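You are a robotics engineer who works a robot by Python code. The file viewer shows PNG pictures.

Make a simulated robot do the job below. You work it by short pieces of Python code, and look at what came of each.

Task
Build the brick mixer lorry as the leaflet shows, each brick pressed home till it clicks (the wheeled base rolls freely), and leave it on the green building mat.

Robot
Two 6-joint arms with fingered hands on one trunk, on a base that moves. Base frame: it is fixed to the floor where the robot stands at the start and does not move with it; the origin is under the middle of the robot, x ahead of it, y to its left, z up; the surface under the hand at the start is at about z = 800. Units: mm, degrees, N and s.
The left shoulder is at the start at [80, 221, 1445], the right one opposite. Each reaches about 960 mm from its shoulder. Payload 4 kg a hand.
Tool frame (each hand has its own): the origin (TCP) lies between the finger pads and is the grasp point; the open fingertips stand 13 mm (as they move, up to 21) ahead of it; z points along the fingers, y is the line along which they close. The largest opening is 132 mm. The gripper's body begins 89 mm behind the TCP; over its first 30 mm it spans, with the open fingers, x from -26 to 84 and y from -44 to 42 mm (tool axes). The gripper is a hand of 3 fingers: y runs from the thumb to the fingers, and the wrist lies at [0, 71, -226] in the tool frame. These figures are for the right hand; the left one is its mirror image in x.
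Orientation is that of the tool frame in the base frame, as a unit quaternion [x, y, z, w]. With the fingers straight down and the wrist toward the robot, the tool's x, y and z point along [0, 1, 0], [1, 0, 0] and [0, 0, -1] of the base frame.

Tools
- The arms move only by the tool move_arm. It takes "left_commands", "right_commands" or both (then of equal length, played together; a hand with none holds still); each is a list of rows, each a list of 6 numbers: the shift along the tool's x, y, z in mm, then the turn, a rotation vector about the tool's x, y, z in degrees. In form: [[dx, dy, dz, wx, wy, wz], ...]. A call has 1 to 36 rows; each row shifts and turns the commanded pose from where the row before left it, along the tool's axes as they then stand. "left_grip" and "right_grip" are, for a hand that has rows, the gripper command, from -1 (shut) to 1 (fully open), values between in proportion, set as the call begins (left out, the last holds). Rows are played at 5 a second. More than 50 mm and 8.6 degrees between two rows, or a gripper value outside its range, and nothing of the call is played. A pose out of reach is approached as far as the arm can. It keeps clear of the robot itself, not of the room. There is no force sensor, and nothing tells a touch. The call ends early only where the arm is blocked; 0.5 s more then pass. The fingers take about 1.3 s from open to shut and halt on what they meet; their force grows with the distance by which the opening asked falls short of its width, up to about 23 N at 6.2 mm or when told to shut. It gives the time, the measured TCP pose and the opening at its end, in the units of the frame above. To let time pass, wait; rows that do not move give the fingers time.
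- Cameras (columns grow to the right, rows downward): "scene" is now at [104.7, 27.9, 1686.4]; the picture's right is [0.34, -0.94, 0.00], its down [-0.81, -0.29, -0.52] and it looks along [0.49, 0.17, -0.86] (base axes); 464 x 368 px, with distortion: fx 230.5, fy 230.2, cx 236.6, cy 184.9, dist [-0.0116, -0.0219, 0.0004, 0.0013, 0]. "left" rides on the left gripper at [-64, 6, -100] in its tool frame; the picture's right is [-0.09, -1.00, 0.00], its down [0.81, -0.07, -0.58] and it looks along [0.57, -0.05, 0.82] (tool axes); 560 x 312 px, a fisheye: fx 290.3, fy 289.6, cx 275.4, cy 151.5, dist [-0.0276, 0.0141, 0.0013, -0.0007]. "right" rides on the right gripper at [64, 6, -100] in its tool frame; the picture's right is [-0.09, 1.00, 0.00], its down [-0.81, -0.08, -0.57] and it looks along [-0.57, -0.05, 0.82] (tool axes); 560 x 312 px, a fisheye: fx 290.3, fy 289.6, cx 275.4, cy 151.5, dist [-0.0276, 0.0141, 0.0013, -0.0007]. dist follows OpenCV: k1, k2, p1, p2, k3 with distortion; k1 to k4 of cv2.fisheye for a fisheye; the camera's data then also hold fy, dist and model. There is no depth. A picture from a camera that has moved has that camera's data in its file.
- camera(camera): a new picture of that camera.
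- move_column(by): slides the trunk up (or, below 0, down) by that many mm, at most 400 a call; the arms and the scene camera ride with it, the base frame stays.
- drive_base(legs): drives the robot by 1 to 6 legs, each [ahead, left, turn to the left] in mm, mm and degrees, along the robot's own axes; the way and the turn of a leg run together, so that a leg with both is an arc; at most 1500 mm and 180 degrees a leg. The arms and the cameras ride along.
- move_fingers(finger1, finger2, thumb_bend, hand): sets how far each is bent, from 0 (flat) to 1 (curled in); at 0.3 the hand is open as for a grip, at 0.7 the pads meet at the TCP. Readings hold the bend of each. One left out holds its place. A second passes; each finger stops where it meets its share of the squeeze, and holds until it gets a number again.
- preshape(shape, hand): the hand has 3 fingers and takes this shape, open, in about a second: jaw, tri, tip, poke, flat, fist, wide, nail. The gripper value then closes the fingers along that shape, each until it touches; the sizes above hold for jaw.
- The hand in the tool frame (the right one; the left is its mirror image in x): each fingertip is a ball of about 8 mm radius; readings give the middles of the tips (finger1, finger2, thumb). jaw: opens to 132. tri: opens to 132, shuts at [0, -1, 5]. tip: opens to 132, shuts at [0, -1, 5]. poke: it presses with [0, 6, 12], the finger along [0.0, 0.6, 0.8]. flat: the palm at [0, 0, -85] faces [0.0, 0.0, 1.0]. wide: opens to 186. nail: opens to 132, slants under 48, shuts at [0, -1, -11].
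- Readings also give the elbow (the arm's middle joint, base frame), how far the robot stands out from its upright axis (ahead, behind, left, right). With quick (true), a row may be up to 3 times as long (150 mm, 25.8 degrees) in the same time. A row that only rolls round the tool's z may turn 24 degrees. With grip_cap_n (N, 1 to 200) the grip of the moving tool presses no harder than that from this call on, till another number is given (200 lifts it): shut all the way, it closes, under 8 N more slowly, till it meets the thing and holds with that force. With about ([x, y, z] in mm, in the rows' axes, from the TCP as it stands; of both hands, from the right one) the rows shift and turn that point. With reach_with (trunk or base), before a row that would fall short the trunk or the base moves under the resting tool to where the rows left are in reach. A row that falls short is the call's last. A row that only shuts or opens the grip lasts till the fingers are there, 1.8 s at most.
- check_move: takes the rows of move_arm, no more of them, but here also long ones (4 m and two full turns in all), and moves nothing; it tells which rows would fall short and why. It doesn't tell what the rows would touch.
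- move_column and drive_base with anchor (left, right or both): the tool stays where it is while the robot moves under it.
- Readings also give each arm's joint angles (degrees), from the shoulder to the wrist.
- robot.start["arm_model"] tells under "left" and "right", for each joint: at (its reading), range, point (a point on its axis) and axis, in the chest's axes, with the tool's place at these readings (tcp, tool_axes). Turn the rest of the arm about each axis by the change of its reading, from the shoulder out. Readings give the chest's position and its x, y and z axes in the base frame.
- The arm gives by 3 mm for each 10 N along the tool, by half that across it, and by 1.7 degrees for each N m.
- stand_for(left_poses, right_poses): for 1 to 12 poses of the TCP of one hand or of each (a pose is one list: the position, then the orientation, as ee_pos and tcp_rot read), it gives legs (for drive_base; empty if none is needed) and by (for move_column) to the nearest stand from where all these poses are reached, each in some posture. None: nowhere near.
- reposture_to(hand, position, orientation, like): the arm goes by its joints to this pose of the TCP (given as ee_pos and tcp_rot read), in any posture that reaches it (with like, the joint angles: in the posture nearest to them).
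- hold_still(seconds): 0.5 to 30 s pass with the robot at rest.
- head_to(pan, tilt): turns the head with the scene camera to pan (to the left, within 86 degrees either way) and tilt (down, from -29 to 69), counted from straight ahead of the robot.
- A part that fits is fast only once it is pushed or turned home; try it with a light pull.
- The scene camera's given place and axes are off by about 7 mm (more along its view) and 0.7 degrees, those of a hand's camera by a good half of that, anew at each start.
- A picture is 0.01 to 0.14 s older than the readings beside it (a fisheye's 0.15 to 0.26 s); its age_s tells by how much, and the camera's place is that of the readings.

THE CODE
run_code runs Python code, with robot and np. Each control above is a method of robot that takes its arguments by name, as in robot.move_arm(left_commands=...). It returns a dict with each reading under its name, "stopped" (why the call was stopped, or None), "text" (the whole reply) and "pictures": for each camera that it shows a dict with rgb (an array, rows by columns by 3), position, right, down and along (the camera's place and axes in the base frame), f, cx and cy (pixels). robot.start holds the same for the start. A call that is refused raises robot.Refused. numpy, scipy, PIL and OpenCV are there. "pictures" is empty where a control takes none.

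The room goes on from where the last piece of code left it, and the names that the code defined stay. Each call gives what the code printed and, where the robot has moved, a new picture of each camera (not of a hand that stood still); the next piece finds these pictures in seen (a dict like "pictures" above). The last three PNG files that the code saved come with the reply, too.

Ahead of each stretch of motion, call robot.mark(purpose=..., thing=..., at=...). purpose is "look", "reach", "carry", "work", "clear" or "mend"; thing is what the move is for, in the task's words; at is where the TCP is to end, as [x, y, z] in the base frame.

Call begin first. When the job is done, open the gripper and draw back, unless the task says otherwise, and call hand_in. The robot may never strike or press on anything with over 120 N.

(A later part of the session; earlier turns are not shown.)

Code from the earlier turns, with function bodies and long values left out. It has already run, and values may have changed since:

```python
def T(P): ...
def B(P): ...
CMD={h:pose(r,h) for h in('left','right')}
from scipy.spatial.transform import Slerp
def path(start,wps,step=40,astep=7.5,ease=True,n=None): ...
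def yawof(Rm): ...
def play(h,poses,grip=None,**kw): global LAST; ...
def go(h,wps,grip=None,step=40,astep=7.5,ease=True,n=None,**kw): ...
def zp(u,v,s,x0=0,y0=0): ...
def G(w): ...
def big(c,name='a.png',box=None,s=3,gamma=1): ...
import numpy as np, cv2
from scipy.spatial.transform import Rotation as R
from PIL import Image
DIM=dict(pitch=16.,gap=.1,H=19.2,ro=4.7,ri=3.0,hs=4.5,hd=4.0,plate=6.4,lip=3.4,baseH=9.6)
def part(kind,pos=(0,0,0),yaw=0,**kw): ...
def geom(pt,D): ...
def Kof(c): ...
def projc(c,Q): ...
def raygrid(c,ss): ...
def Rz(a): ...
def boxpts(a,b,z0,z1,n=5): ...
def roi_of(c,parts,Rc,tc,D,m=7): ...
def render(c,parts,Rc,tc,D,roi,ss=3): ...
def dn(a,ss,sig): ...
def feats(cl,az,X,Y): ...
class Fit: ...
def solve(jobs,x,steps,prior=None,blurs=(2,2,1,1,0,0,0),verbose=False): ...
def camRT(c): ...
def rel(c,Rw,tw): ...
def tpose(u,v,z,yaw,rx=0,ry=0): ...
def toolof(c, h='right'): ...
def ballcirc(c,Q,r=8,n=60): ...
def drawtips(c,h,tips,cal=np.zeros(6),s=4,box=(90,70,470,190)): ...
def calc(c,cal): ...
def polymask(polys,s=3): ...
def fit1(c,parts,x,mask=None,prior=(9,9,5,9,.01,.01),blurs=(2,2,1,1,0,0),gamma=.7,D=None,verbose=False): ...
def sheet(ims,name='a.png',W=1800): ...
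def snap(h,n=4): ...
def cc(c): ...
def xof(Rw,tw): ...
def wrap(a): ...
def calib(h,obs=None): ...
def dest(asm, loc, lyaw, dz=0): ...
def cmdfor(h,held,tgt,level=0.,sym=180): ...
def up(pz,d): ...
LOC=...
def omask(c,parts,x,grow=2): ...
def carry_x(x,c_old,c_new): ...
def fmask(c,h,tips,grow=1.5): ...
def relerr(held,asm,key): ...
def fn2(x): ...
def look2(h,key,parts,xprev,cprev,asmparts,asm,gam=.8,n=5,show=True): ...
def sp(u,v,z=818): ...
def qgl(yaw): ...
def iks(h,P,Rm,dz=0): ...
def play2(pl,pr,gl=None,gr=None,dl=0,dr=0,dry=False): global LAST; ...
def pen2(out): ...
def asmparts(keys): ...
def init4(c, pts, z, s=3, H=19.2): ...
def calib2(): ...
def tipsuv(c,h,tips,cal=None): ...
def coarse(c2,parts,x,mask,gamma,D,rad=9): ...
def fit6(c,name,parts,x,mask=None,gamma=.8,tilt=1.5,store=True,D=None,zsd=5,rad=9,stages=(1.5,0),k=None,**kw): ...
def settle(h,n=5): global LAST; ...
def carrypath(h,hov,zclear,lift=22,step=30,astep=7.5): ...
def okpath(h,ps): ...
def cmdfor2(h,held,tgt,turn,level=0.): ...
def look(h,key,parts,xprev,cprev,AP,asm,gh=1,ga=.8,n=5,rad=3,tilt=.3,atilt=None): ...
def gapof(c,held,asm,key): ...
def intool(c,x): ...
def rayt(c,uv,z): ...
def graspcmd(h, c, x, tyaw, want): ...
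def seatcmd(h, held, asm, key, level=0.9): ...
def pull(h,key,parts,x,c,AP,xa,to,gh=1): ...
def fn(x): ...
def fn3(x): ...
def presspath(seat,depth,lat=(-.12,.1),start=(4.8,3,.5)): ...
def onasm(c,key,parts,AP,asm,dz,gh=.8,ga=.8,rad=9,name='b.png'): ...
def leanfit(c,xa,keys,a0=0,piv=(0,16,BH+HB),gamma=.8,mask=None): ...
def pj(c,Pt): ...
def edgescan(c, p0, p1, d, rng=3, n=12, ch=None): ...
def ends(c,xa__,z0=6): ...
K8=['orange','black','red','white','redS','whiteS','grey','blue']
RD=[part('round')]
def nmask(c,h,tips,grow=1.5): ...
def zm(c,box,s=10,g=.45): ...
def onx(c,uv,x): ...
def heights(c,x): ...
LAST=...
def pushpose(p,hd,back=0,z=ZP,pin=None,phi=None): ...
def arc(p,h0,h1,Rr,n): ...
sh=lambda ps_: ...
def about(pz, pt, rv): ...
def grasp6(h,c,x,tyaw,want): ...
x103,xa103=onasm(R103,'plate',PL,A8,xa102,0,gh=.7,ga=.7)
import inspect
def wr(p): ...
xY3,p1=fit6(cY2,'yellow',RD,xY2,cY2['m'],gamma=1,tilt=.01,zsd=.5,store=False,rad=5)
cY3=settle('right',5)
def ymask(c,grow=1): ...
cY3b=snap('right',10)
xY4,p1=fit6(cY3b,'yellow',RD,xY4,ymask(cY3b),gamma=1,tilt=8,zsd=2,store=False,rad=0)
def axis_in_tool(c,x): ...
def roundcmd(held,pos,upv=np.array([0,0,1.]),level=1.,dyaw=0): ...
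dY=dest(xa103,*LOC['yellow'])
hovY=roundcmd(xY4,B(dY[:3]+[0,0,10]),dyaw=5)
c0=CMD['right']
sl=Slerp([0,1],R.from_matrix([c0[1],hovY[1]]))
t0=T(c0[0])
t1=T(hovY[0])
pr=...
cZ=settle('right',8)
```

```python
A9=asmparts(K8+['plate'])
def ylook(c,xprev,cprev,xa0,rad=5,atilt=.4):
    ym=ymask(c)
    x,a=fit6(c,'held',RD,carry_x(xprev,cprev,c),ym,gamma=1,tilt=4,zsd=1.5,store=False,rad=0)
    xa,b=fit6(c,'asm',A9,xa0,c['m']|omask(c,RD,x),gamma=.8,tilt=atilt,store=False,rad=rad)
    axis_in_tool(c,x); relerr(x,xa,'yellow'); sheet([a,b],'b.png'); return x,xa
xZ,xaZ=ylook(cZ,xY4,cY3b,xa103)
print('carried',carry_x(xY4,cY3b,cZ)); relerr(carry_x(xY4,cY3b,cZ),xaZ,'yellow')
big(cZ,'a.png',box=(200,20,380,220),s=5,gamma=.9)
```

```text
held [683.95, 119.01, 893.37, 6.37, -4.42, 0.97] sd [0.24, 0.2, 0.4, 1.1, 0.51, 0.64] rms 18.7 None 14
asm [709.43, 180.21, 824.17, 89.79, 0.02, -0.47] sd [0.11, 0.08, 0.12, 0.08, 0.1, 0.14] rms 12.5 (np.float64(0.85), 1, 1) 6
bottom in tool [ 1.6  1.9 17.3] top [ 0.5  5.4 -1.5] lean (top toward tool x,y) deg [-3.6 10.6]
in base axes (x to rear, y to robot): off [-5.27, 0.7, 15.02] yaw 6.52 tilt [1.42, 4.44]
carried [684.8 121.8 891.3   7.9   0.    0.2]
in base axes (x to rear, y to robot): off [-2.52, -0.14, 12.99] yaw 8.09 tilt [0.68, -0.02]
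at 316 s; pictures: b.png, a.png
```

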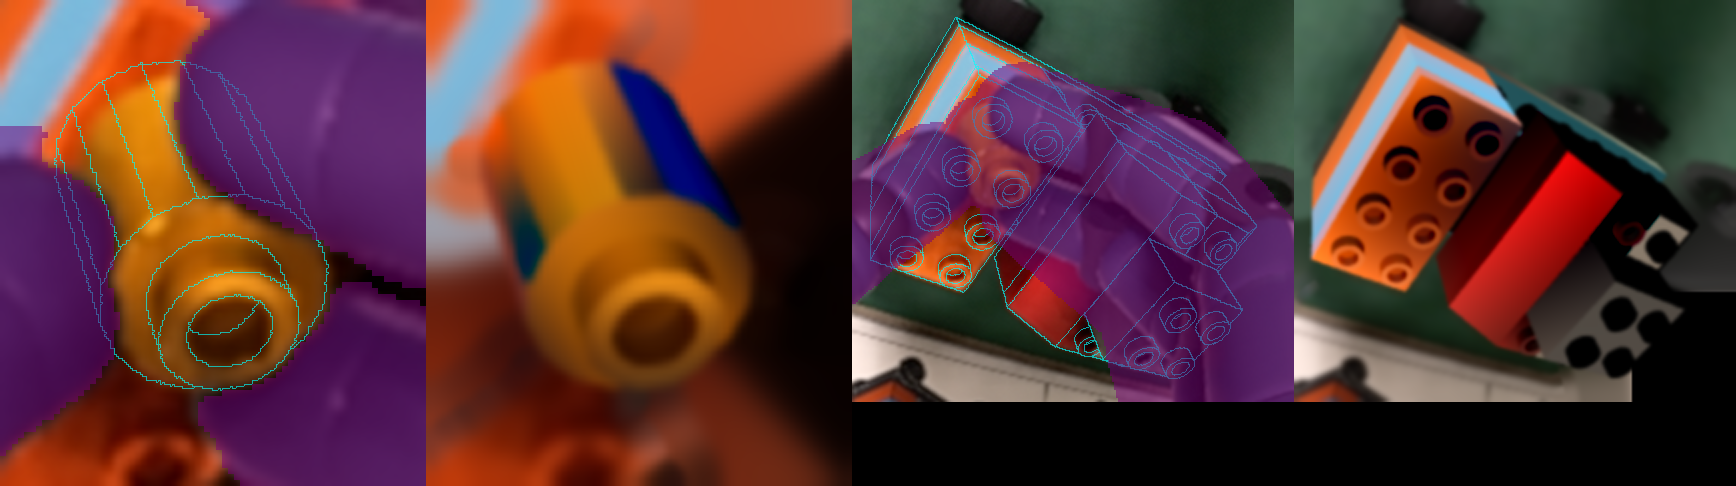

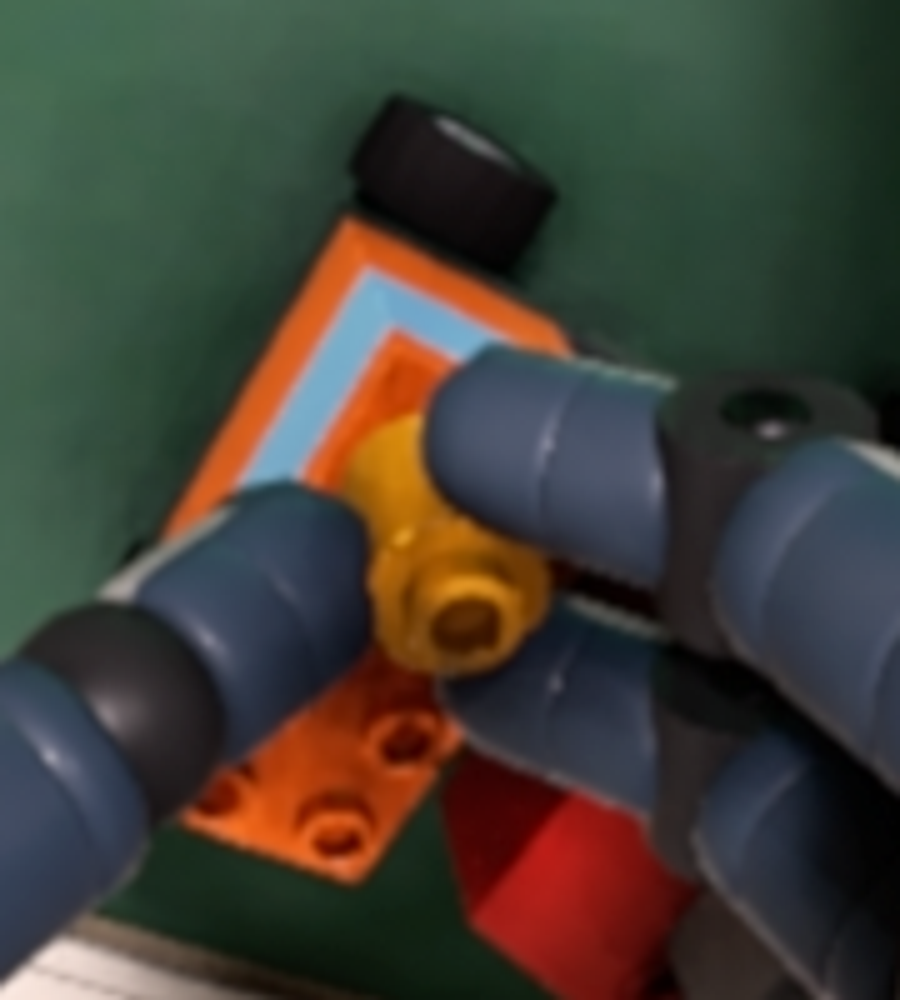

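```python
def ovl(c,parts,x,box,k=10,ch=None):
    c2=cc(c); C,_,_=render(c2,parts,*rel(c2,*tpose(*x)),DIM,box,k)
    a=c['rgb'][box[1]:box[3],box[0]:box[2]]
    if ch is not None: a=np.repeat(np.clip(a[...,ch:ch+1]*1.5,0,255).astype(np.uint8),3,2)
    I=np.array(Image.fromarray(a).resize((C.shape[1],C.shape[0]),Image.BICUBIC))
    m=(C>=0); e=m^(cv2.erode(m.astype(np.uint8),np.ones((3,3),np.uint8))>0); I[e]=(0,255,255); return Image.fromarray(I)
xc=carry_x(xY4,cY3b,cZ); bx=(258,92,320,162)
ims=[ovl(cY3b,RD,xY4,bx,8),ovl(cZ,RD,xc,bx,8),ovl(cZ,RD,xc,bx,8,1)]
W=Image.new('RGB',(sum(i.width for i in ims),ims[0].height)); o=0
for i in ims: W.paste(i,(o,0)); o+=i.width
W.save('a.png')
def tmask(c,grow=2):
    a=c['rgb'].astype(float); col=(a[...,0]>1.6*a[...,2]+10)|((a[...,2]>185)&(a[...,0]<170))|((a[...,1]>1.15*a[...,2])&(a[...,1]>1.3*a[...,0]))
    m=(c['m']&~col).astype(np.uint8); m=cv2.morphologyEx(m,cv2.MORPH_OPEN,np.ones((3,3),np.uint8)); m=cv2.morphologyEx(m,cv2.MORPH_CLOSE,np.ones((3,3),np.uint8))
    return cv2.dilate(m,cv2.getStructuringElement(cv2.MORPH_ELLIPSE,(2*grow+1,)*2))>0
for tl in (.2,1.5):
    xaZ,b=fit6(cZ,'asm',A9,np.r_[xaZ[:4],0,0],tmask(cZ)|omask(cZ,RD,xc),gamma=.8,tilt=tl,store=False,rad=0,k=4); relerr(xc,xaZ,'yellow')
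sheet([b],'b.png')
```

```text
asm [709.24, 180.15, 823.97, 89.77, -0.23, -0.11] sd [0.1, 0.07, 0.12, 0.07, 0.09, 0.11] rms 13.7 None 5
in base axes (x to rear, y to robot): off [-2.75, 0.08, 12.78] yaw 8.11 tilt [0.32, -0.27]
asm [709.59, 180.03, 823.74, 89.55, -0.47, -0.34] sd [0.12, 0.07, 0.12, 0.08, 0.1, 0.14] rms 13.6 None 6
in base axes (x to rear, y to robot): off [-3.01, -0.09, 12.87] yaw 8.34 tilt [0.56, -0.51]
at 316 s; pictures: a.png, b.png
```

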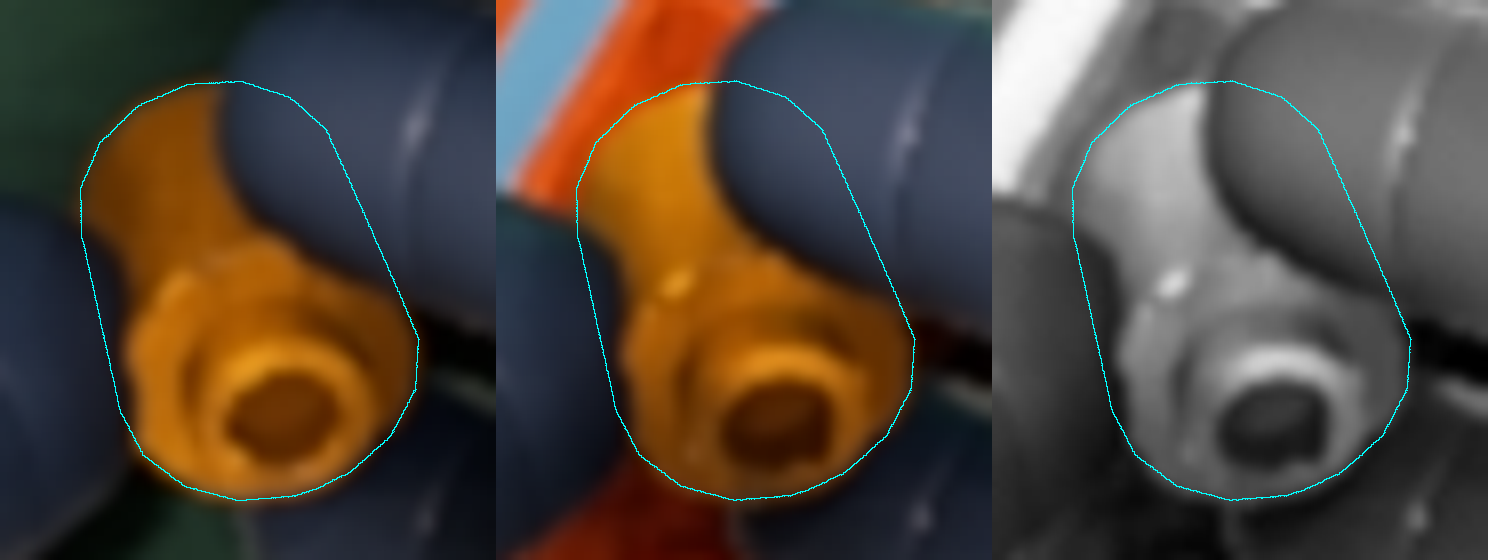

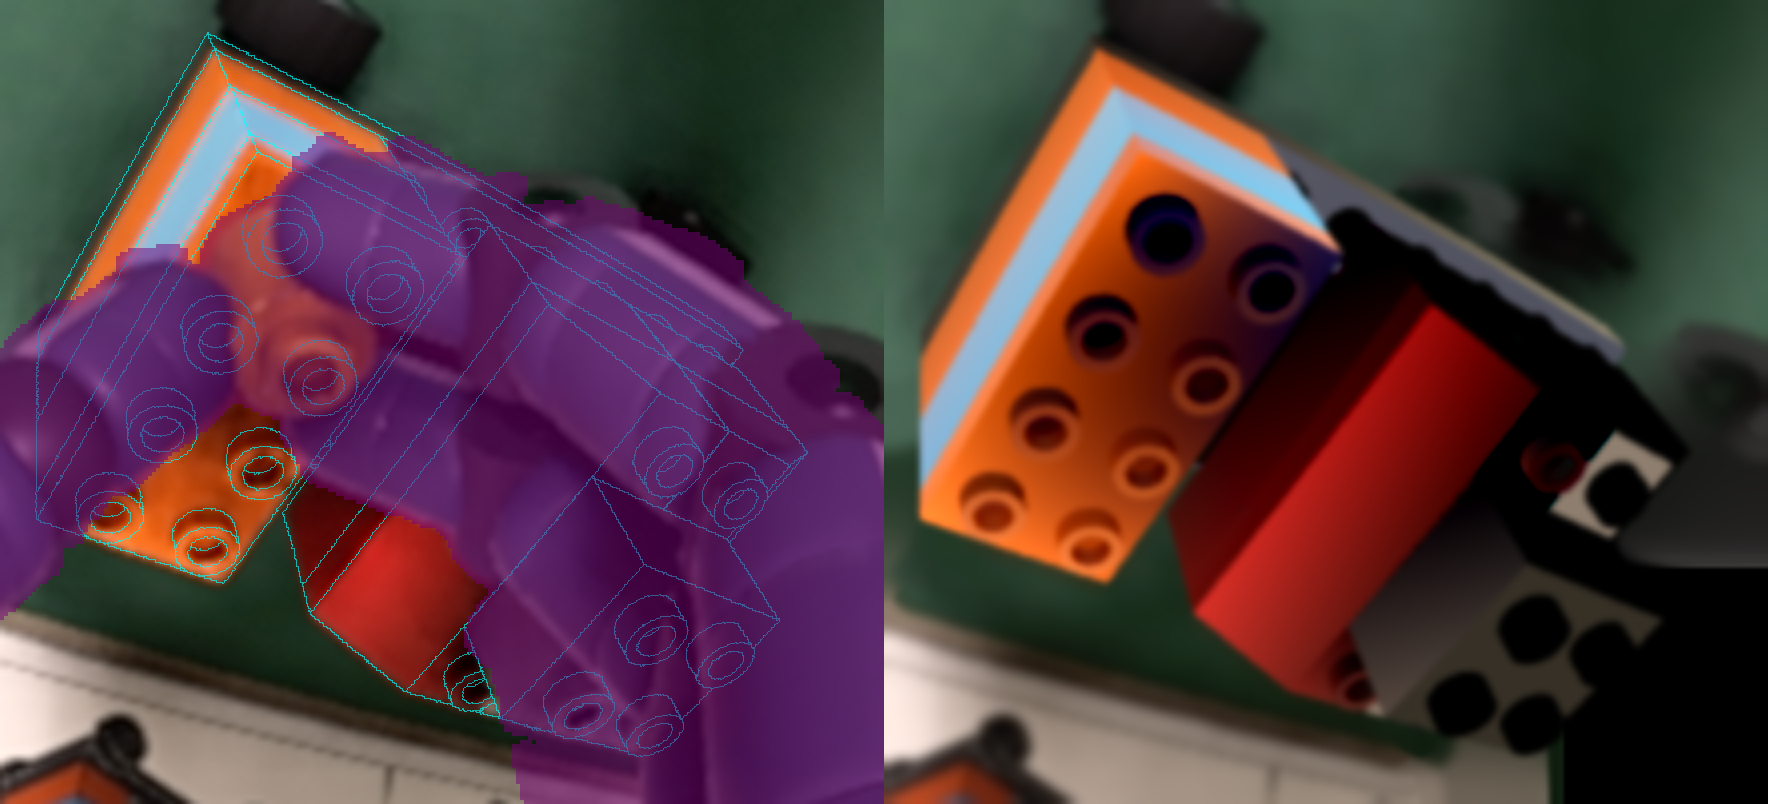

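```python
xaZ,b=fit6(cZ,'asm',A9,np.r_[xaZ[:4],0,0],tmask(cZ)|omask(cZ,RD,xc),gamma=.8,tilt=.25,store=False,rad=0,k=4)
def yseat(c,xa):
    xh=carry_x(xY4,cY3b,c); Ra,ta=tpose(*xa); return up(CMD['right'],0)[0]+(ta+Ra@np.array(LOC['yellow'][0])-tpose(*xh)[1]),CMD['right'][1]
seat=yseat(cZ,xaZ); print(T(seat[0]),T(CMD['right'][0]))
go('right',[up(seat,6.3)],step=4,ease=False)
def ychk(xa0,tilt=.25,rad=0,xh=None,n=8):
    c=settle('right',n); xh=carry_x(xY4,cY3b,c)
    xa,b=fit6(c,'asm',A9,np.r_[xa0[:4],0,0],tmask(c)|omask(c,RD,xh),gamma=.8,tilt=tilt,store=False,rad=rad,k=3); relerr(xh,xa,'yellow')
    sheet([b],'b.png'); ims=[ovl(c,RD,xh,(248,72,330,162),8),ovl(c,RD,xh,(248,72,330,162),8,1)]
    W=Image.new('RGB',(sum(i.width for i in ims),ims[0].height)); o=0
    for i in ims: W.paste(i,(o,0)); o+=i.width
    W.save('a.png'); return c,xh,xa
cZ2,xh2,xa2=ychk(xaZ,rad=3)
```

```text
asm [709.38, 180.13, 823.82, 89.69, -0.32, -0.14] sd [0.11, 0.07, 0.12, 0.08, 0.09, 0.12] rms 13.6 None 4
[685.  122.  897.1] [684.9 119.2 910. ]
right t 317.3 T [686.6 119.  902.8] yaw 124.93 err [ 1.6 -3.  -0.6] [0.2, 0.39, -0.09] open 7.0 q [-25.4, 15.1, 0.0, 87.6, -32.1, -95.4, -104.6] stopped None
 snap right tool by camera [686.81, 119.78, 903.05] yaw 124.80
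asm [709.08, 180.83, 824.1, 89.49, -0.17, -0.38] sd [0.1, 0.07, 0.11, 0.07, 0.09, 0.11] rms 14.4 (np.float64(0.85), 2, 0) 5
in base axes (x to rear, y to robot): off [-0.15, 0.17, 5.6] yaw 8.22 tilt [0.61, -0.27]
at 318 s; pictures: scene, right, b.png, a.png
```

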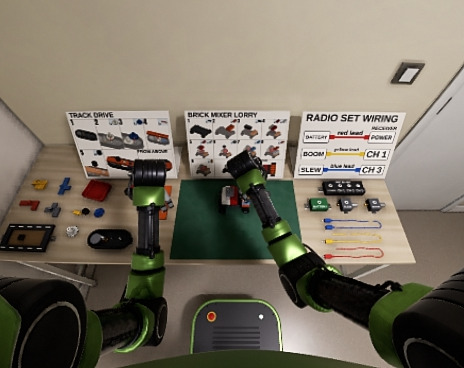

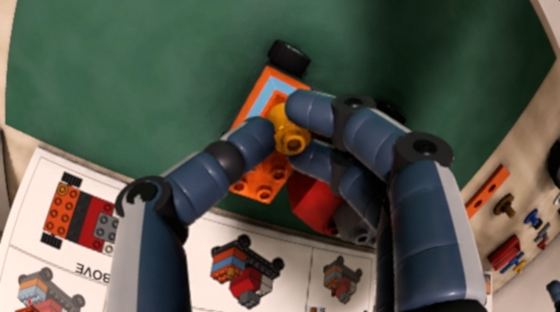

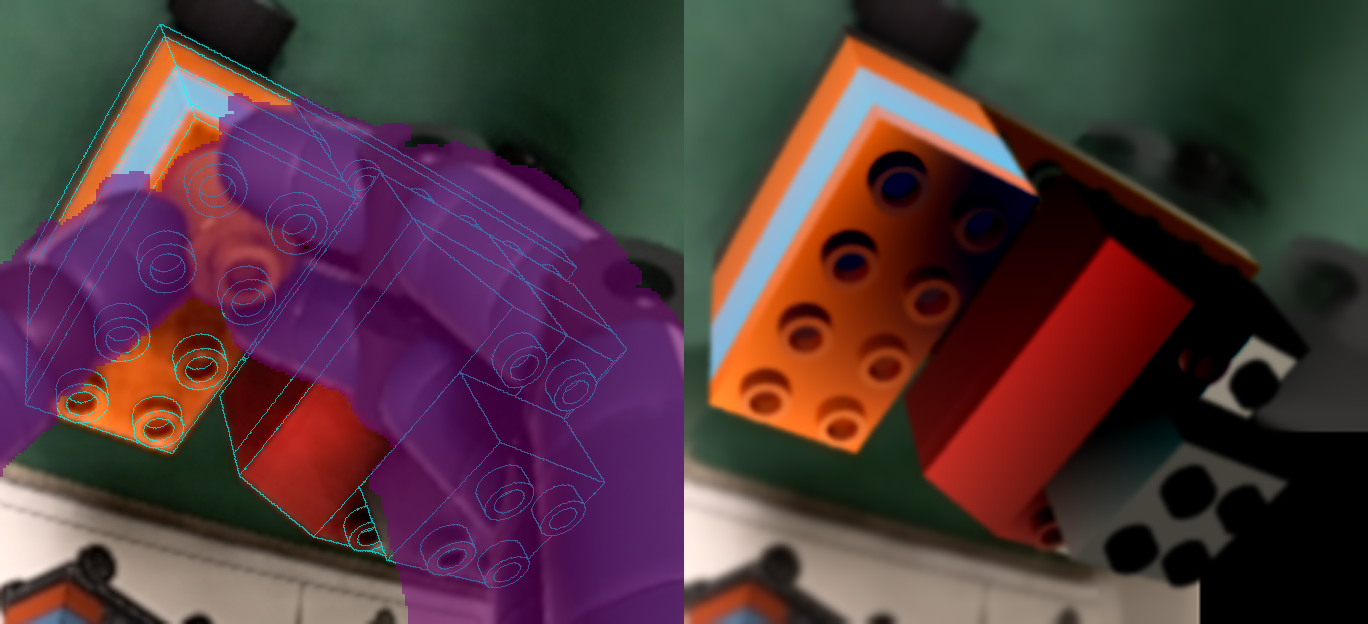

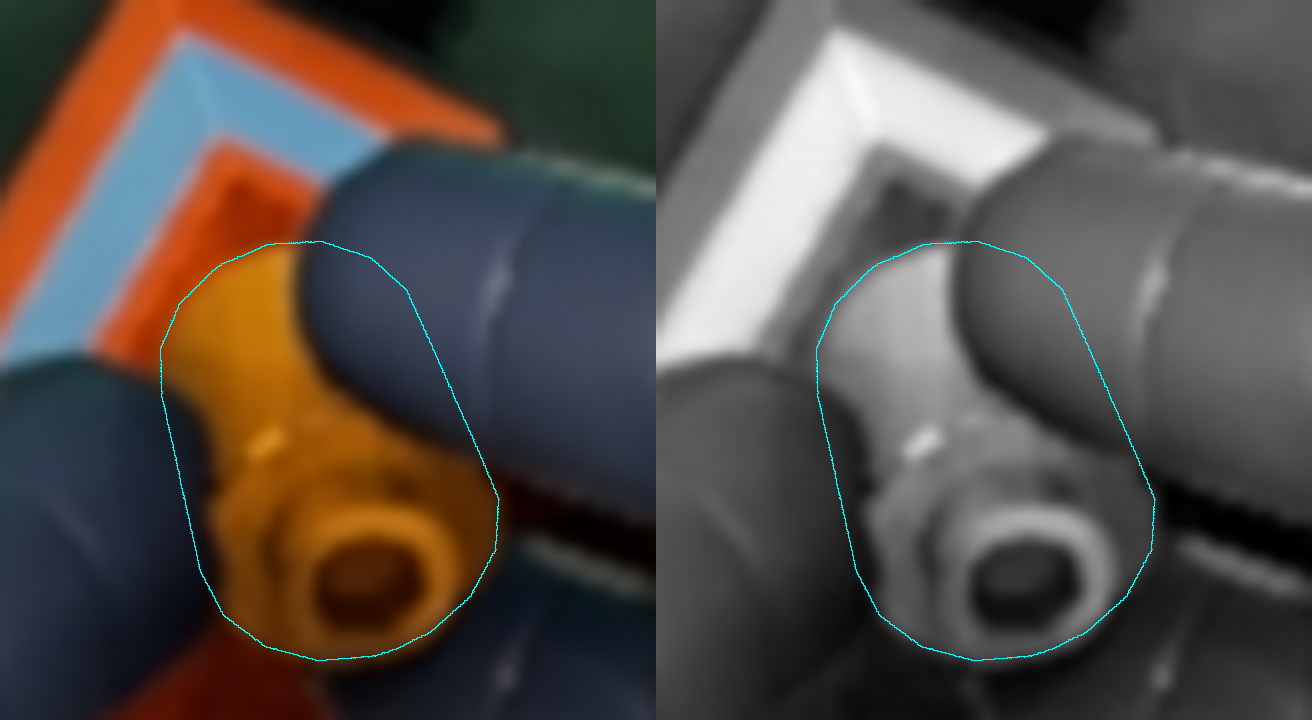

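```python
seat=yseat(cZ2,xa2); print(T(seat[0]))
robot.mark(purpose='work',thing='yellow round brick',at=[float(v) for v in seat[0]])
play('right',presspath(seat,4.5,lat=(-.2,-.1),start=(3.5,1.5,-.5)))
cZ3,xh3,xa3=ychk(xa2,tilt=2,rad=4)
print(LAST['right_fingertips'])
```

```text
[685.3 122.2 897.9]
right t 319.2 T [688.1 119.8 895.4] yaw 124.94 err [ 3.7 -1.9  2. ] [0.34, 0.3, -0.1] open 8.4 q [-25.4, 15.0, 0.0, 86.5, -32.0, -94.3, -103.8] stopped None
 snap right tool by camera [687.72, 119.27, 895.11] yaw 124.81
asm [709.86, 180.38, 823.71, 89.44, 0.02, -0.72] sd [0.1, 0.06, 0.1, 0.07, 0.09, 0.12] rms 15.3 (np.float64(0.83), -1, 0) 5
in base axes (x to rear, y to robot): off [-0.0, -0.34, -1.63] yaw 8.25 tilt [0.71, -0.14]
[[12.8, 11.4, 4.4], [-12.3, 9.4, 3.6], [-0.1, -8.3, 1.7]]
at 320 s; pictures: scene, right, b.png, a.png
```

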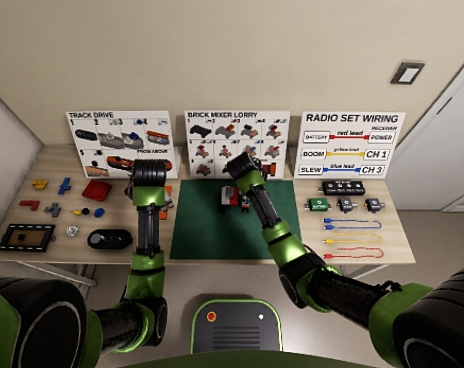

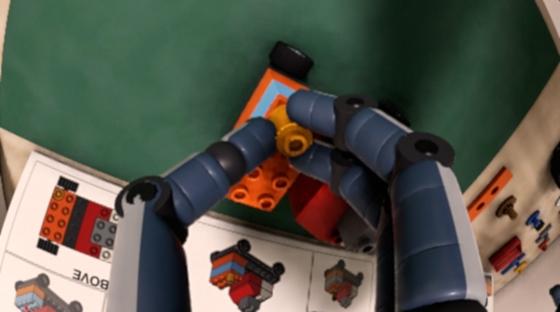

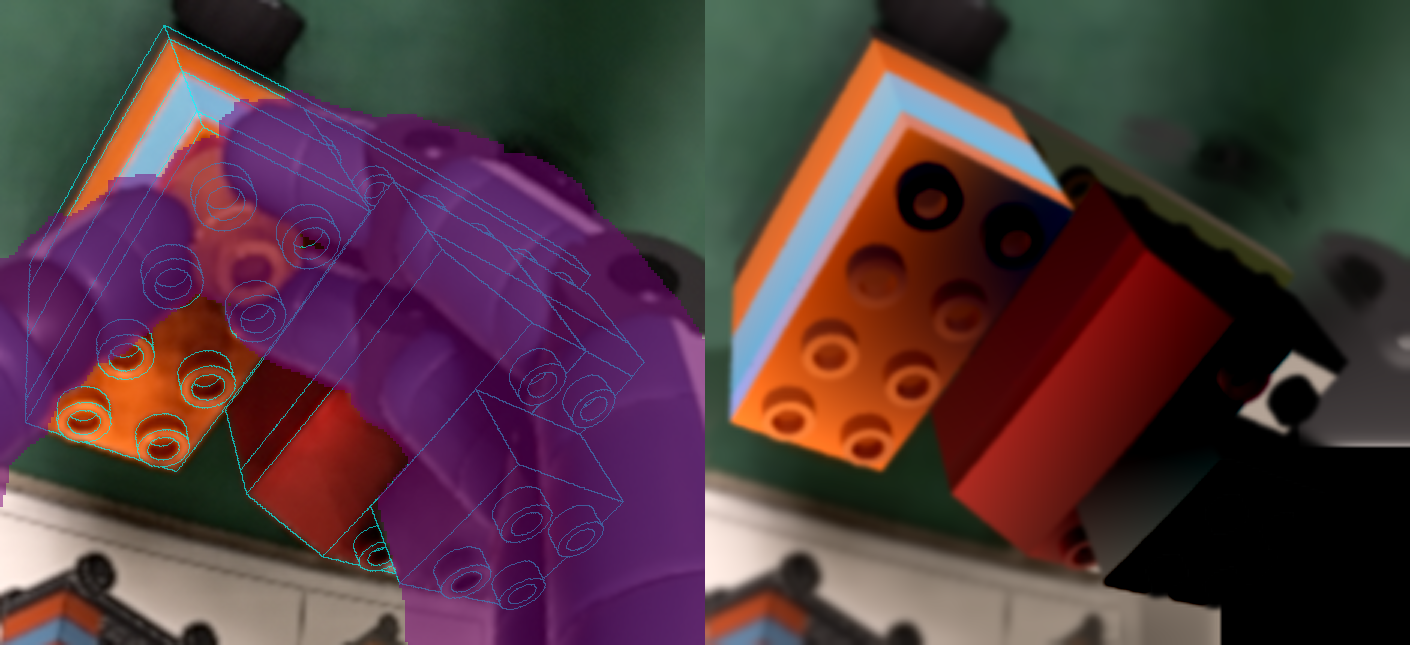

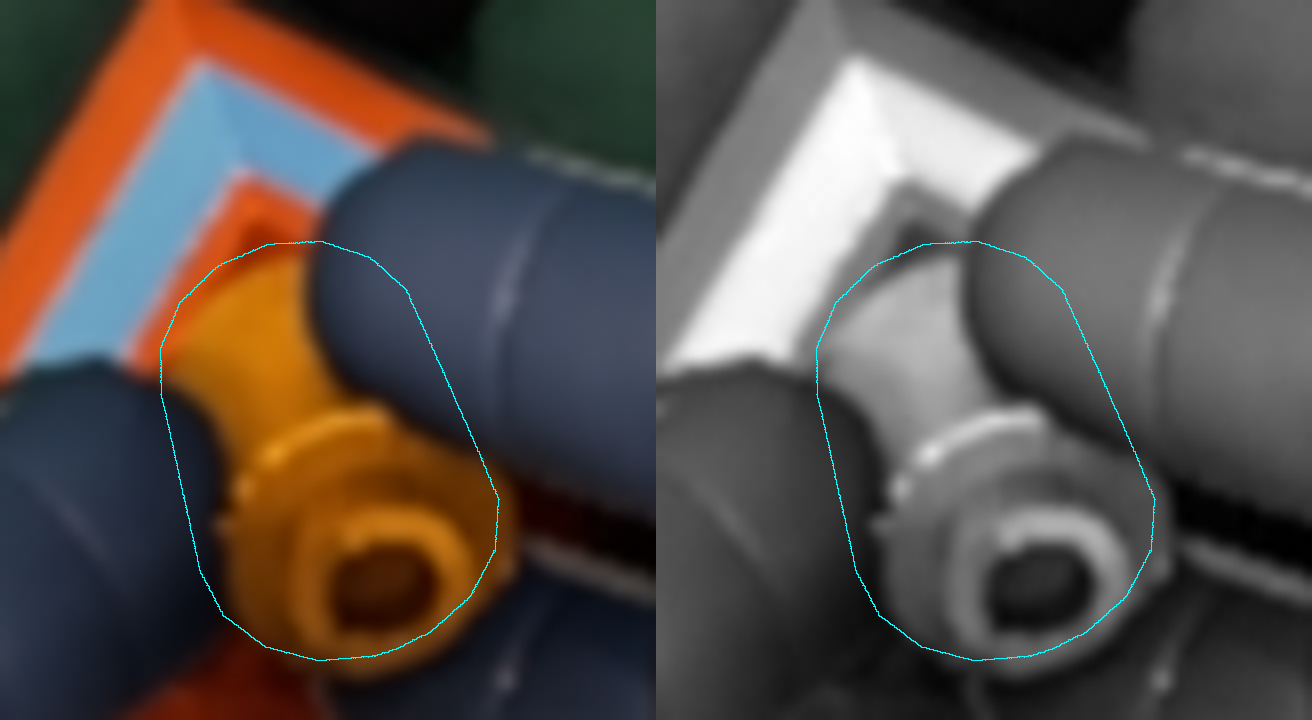

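```python
def ovl2(c,parts,x,box,k=10,ch=None,gamma=1):
    c2=cc(c); C,_,_=render(c2,parts,*rel(c2,*tpose(*x)),DIM,box,k)
    a=c['rgb'][box[1]:box[3],box[0]:box[2]]; a=(255*(a/255.)**gamma).astype(np.uint8)
    if ch is not None: a=np.repeat(np.clip(a[...,ch:ch+1]*1.5,0,255).astype(np.uint8),3,2)
    I=np.array(Image.fromarray(a).resize((C.shape[1],C.shape[0]),Image.BICUBIC))
    Rh,th=tpose(*x); Rr,tr=rel(c2,Rh,th)
    return Image.fromarray(I),c2,Rr,tr
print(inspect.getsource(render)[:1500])
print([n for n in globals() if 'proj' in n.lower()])
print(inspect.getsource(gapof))
```

```text
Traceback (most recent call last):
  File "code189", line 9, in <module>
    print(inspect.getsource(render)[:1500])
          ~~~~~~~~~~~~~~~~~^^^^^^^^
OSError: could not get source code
at 320 s; pictures: none, as the robot has not moved
```

```python
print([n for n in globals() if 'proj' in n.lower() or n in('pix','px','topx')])
def edges(c,parts,x,box,k=8,ch=None,gamma=1,col=(0,255,255)):
    c2=cc(c); out=render(c2,parts,*rel(c2,*tpose(*x)),DIM,box,k); C=out[0]
    a=c['rgb'][box[1]:box[3],box[0]:box[2]]; a=(255*(a/255.)**gamma).astype(np.uint8)
    if ch is not None: a=np.repeat(np.clip(a[...,ch:ch+1]*1.5,0,255).astype(np.uint8),3,2)
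    I=np.array(Image.fromarray(a).resize((C.shape[1],C.shape[0]),Image.BICUBIC))
    e=np.zeros(C.shape,bool); e[1:]|=C[1:]!=C[:-1]; e[:,1:]|=C[:,1:]!=C[:,:-1]; I[e]=col; return Image.fromarray(I)
def row(ims,name):
    W=Image.new('RGB',(sum(i.width for i in ims),max(i.height for i in ims))); o=0
    for i in ims: W.paste(i,(o,0)); o+=i.width
    W.save(name)
def seated(xa,dz=0):
    Ra,ta=tpose(*xa); return xof(Ra,ta+Ra@(np.array(LOC['yellow'][0])+[0,0,dz]))
bx=(256,86,322,164)
row([edges(cZ3,RD,seated(xa3,d),bx,8,1) for d in (0,1.5,3.3)],'a.png')
row([edges(cZ3,A9,xa3,(225,55,330,215),7,None),edges(cZ3,A9,xa3,(225,55,330,215),7,1)],'c.png')
def gfit(c,x0,tilt=4,zsd=2):
    c_=dict(c); a=c['rgb'].astype(float); g_=np.clip((a[...,1]-.30*a[...,0]-.5*a[...,2])*2.5+20,0,255)
    g_=np.where(a[...,2]>150,20,g_)
    c_['rgb']=np.repeat(g_[...,None],3,2).astype(np.uint8)
    return fit6(c_,'yellow',RD,x0,ymask(c),gamma=1,tilt=tilt,zsd=zsd,store=False,rad=0)
xg2,a=gfit(cZ2,xh2); relerr(xg2,xa2,'yellow'); axis_in_tool(cZ2,xg2)
xg3,b=gfit(cZ3,seated(xa3,.5)); relerr(xg3,xa3,'yellow'); axis_in_tool(cZ3,xg3); sheet([a,b],'b.png')
```

```text
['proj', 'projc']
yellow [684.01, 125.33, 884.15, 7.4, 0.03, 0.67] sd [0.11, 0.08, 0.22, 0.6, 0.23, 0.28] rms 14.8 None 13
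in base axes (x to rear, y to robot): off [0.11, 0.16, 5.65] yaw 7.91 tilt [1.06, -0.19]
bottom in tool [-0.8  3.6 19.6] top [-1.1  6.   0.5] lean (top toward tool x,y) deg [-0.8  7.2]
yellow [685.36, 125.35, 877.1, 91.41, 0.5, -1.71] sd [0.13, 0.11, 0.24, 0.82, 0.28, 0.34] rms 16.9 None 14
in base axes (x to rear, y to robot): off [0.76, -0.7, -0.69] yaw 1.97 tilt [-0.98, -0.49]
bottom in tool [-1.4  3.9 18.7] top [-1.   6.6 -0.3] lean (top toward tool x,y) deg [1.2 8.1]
at 320 s; pictures: a.png, c.png, b.png
```

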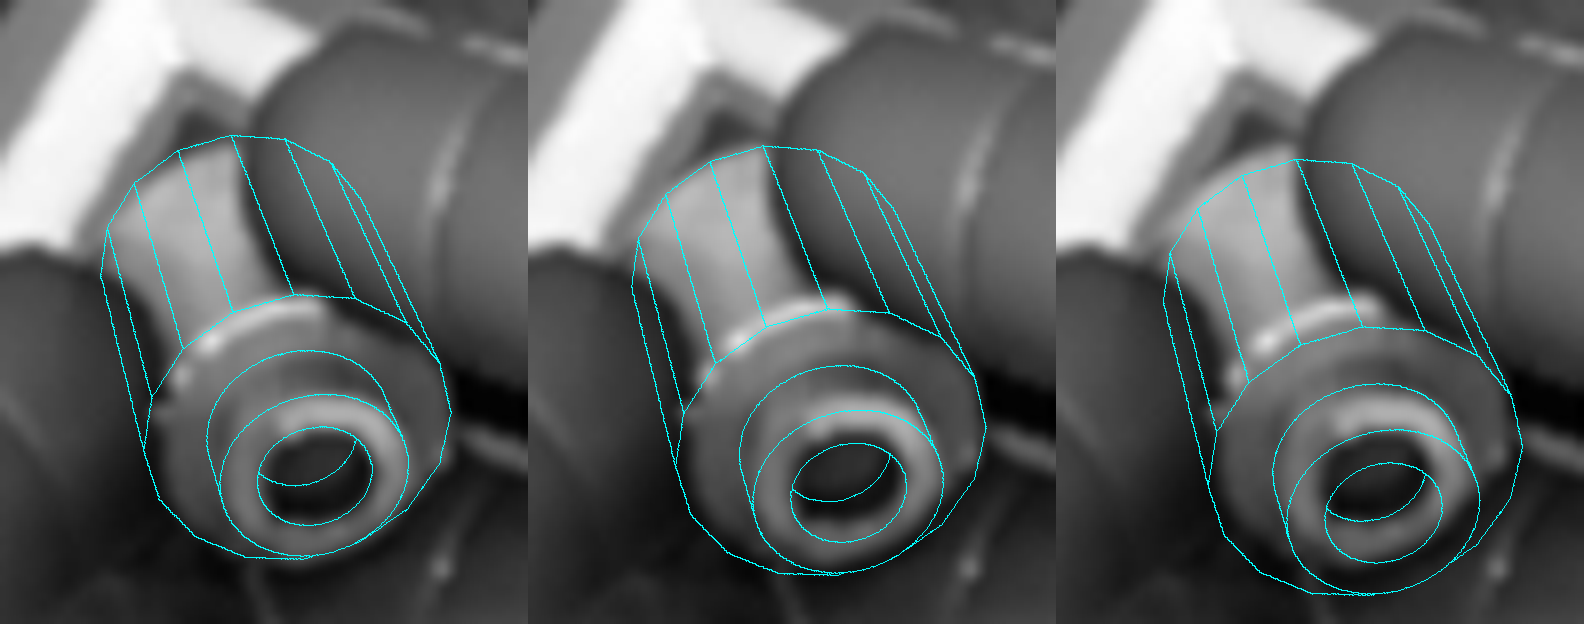

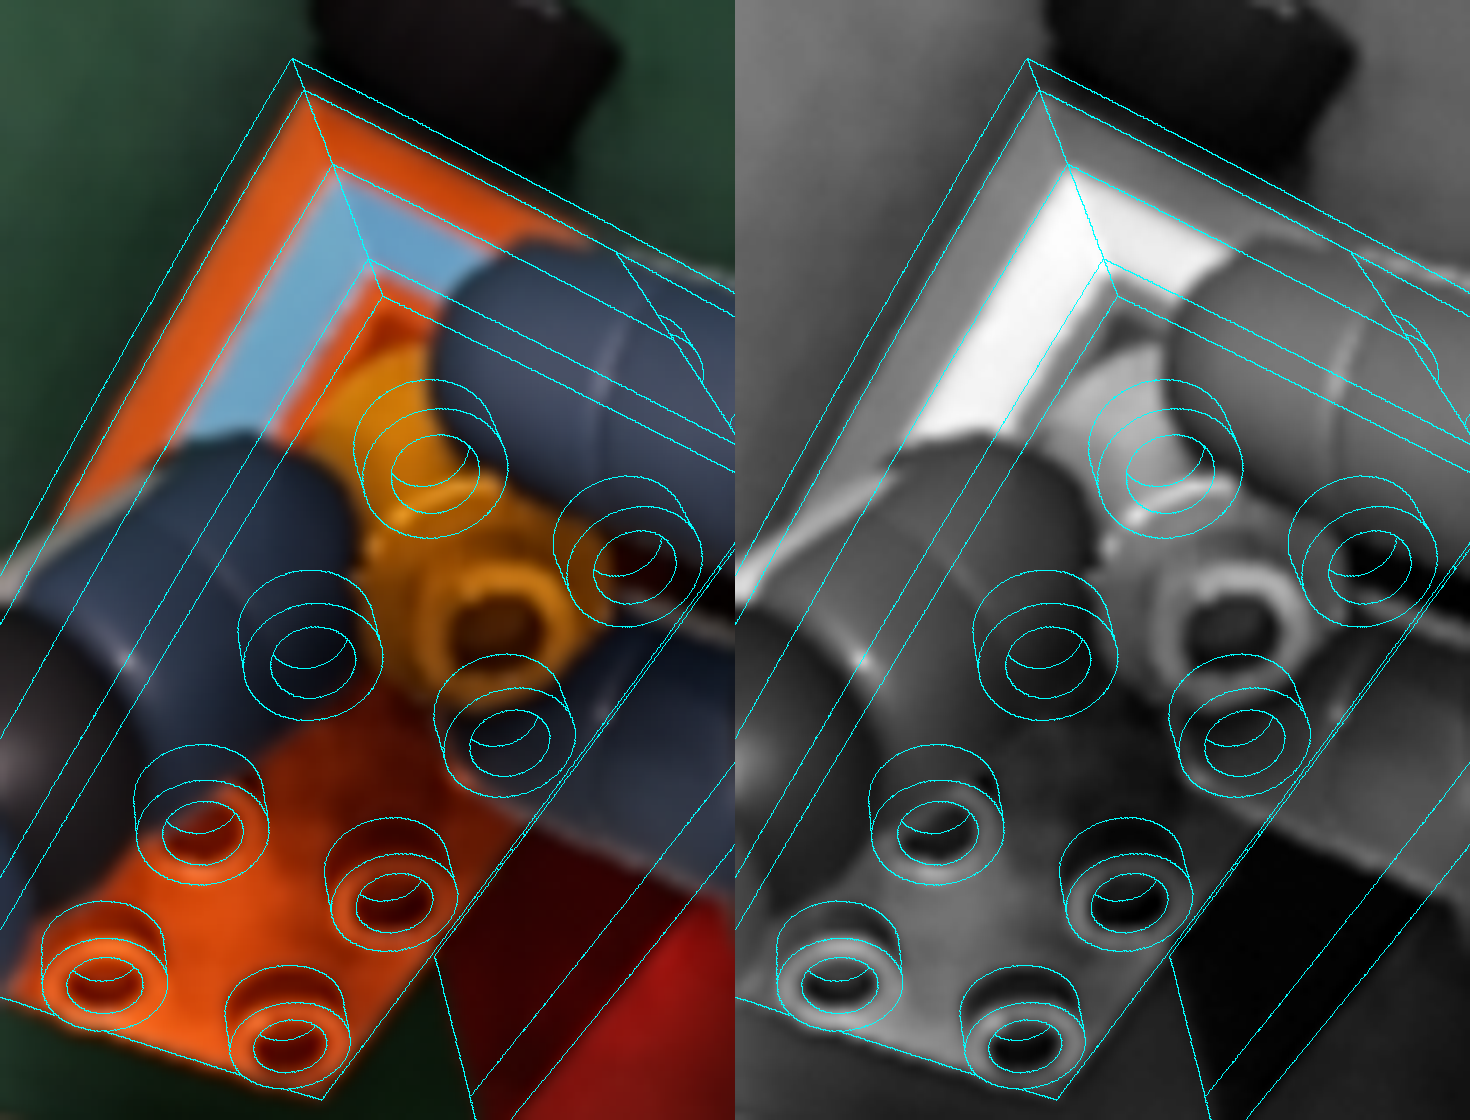

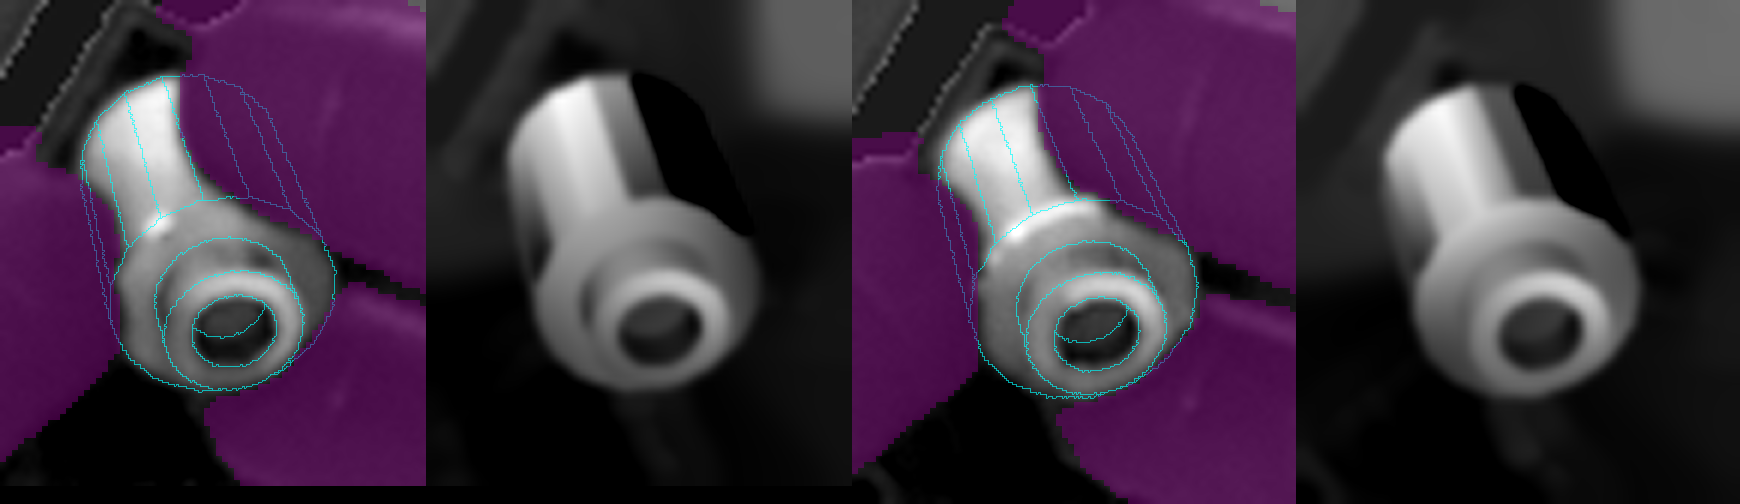

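```python
play('right',[up(CMD['right'],[-.6,0,-2.2])])
cZ4,xh4,xa4=ychk(xa3,tilt=2,rad=4)
xg4,b=gfit(cZ4,seated(xa4,.3)); relerr(xg4,xa4,'yellow'); axis_in_tool(cZ4,xg4)
row([edges(cZ4,RD,seated(xa4,d),bx,8,1) for d in (0,1.)],'a.png'); print(LAST['right_fingertips'])
```

```text
right t 320.1 T [687.8 119.8 895.1] yaw 124.95 err [ 4.  -1.9  3.9] [0.37, 0.19, -0.1] open 8.5 q [-25.4, 15.0, 0.0, 86.5, -32.0, -94.1, -103.7] stopped None
 snap right tool by camera [687.68, 120.2, 895.05] yaw 124.93
asm [709.64, 181.22, 824.06, 89.28, 0.02, -0.6] sd [0.1, 0.06, 0.11, 0.07, 0.09, 0.11] rms 15.4 (np.float64(0.84), 2, 0) 3
in base axes (x to rear, y to robot): off [0.04, -0.56, -2.08] yaw 8.52 tilt [0.59, -0.21]
yellow [685.45, 126.43, 876.59, 90.65, -0.19, -0.52] sd [0.13, 0.12, 0.22, 0.93, 0.27, 0.31] rms 15.7 None 10
in base axes (x to rear, y to robot): off [0.94, -1.05, -1.6] yaw 1.37 tilt [0.08, 0.21]
bottom in tool [-1.5  3.9 19.2] top [-1.6  6.6  0.1] lean (top toward tool x,y) deg [-0.2  8.1]
[[12.8, 11.4, 4.4], [-12.3, 9.4, 3.6], [-0.1, -8.3, 1.7]]
at 321 s; pictures: scene, b.png, a.png
```

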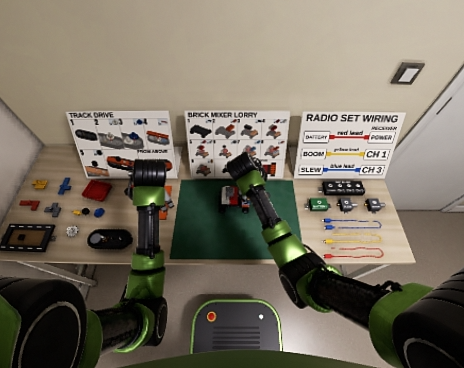

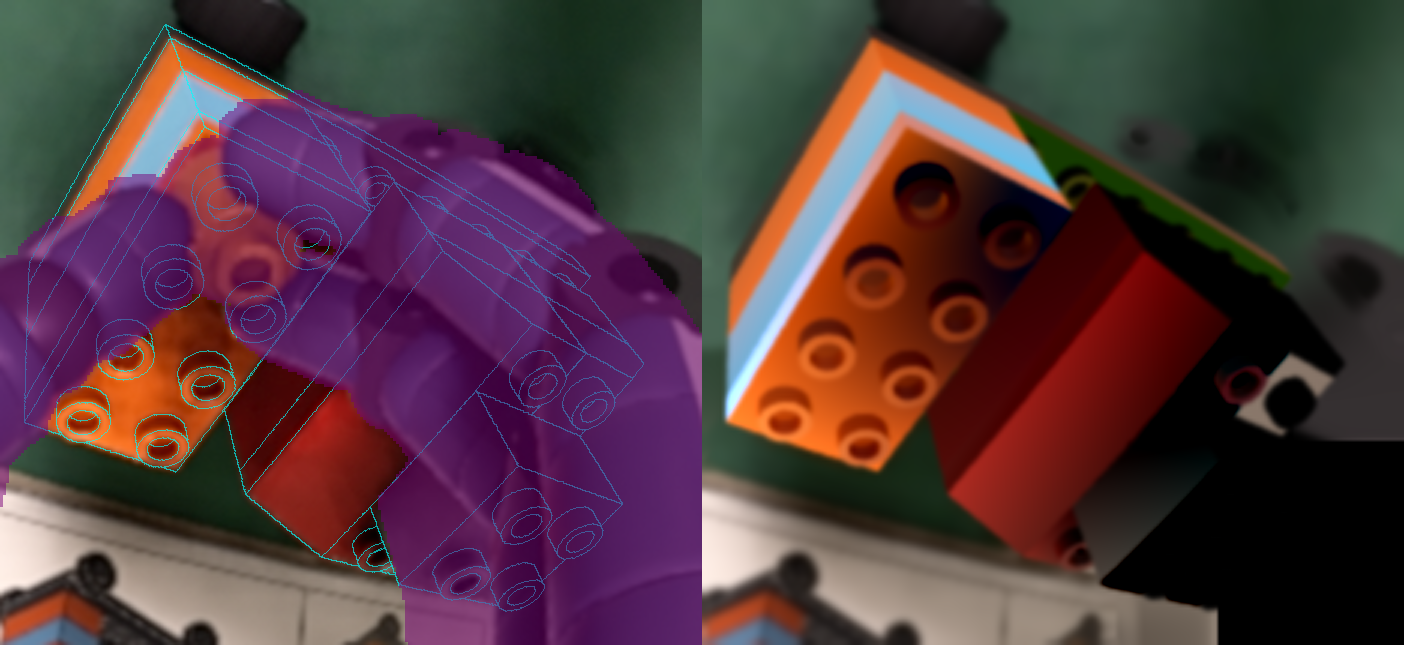

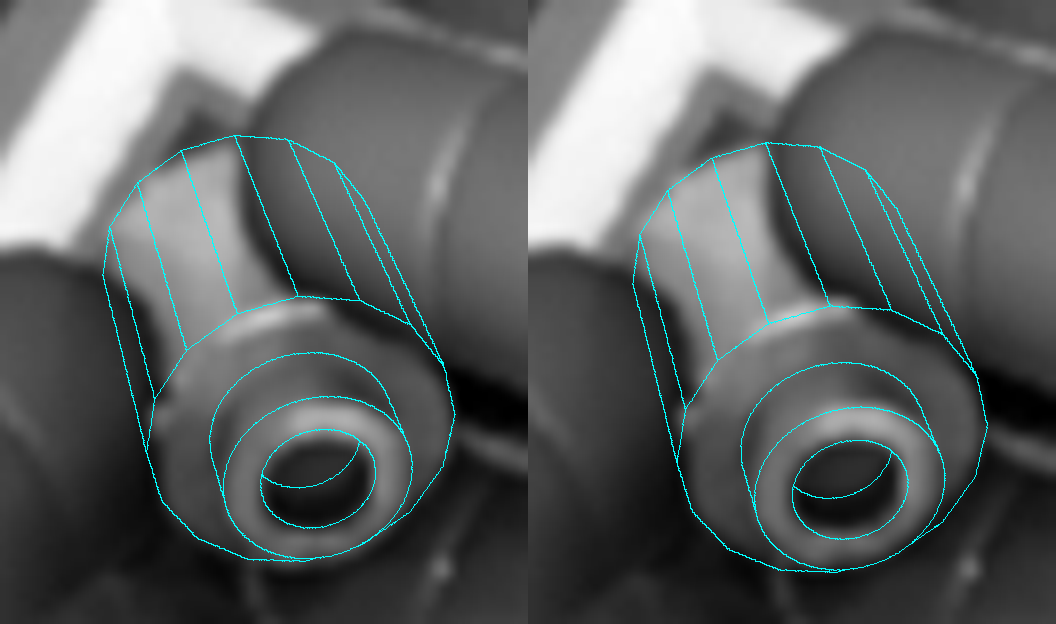

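```python
go('right',[up(seat,[0.6,0,3.5])],step=4,ease=False)
cZ5=settle('right',8)
xa5,b=fit6(cZ5,'asm',A9,np.r_[xa4[:2],xa4[2]+2,xa4[3],0,0],tmask(cZ5)|omask(cZ5,RD,carry_x(xY4,cY3b,cZ5)),gamma=.8,tilt=3,store=False,rad=5,k=3)
xg5,a=gfit(cZ5,seated(xa5,.3)); relerr(xg5,xa5,'yellow'); axis_in_tool(cZ5,xg5); sheet([b],'b.png')
print('stud z', seated(xa5)[:3], 'was', seated(xa2)[:3], seated(xa4)[:3])
row([edges(cZ5,RD,seated(xa5,d),bx,8,1) for d in (0,1.)],'a.png'); print(LAST['right_fingertips'])
```

```text
right t 321.5 T [686.1 120.1 899.7] yaw 124.92 err [ 0.2 -2.  -1.7] [0.07, 0.48, -0.08] open 8.4 q [-25.4, 15.0, 0.0, 87.3, -32.1, -95.1, -104.4] stopped None
 snap right tool by camera [686.65, 118.9, 899.95] yaw 124.95
asm [707.71, 179.4, 828.01, 89.97, 0.65, -0.13] sd [0.13, 0.07, 0.12, 0.08, 0.1, 0.16] rms 16.8 (np.float64(0.73), -2, -2) 10
yellow [683.65, 124.39, 882.4, 98.8, 0.09, -1.17] sd [0.14, 0.12, 0.33, 0.73, 0.33, 0.34] rms 17.0 None 14
in base axes (x to rear, y to robot): off [1.6, -0.09, 0.67] yaw 8.83 tilt [-1.04, 0.56]
bottom in tool [-0.6  3.8 18.2] top [-0.4  6.6 -0.8] lean (top toward tool x,y) deg [0.7 8.2]
stud z [683.6 122.8 881.7] was [684.2 125.2 878.5] [684.4 125.5 878.2]
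[[12.8, 11.4, 4.4], [-12.0, 10.4, 5.2], [-0.1, -8.3, 1.7]]
at 322 s; pictures: scene, right, b.png, a.png
```

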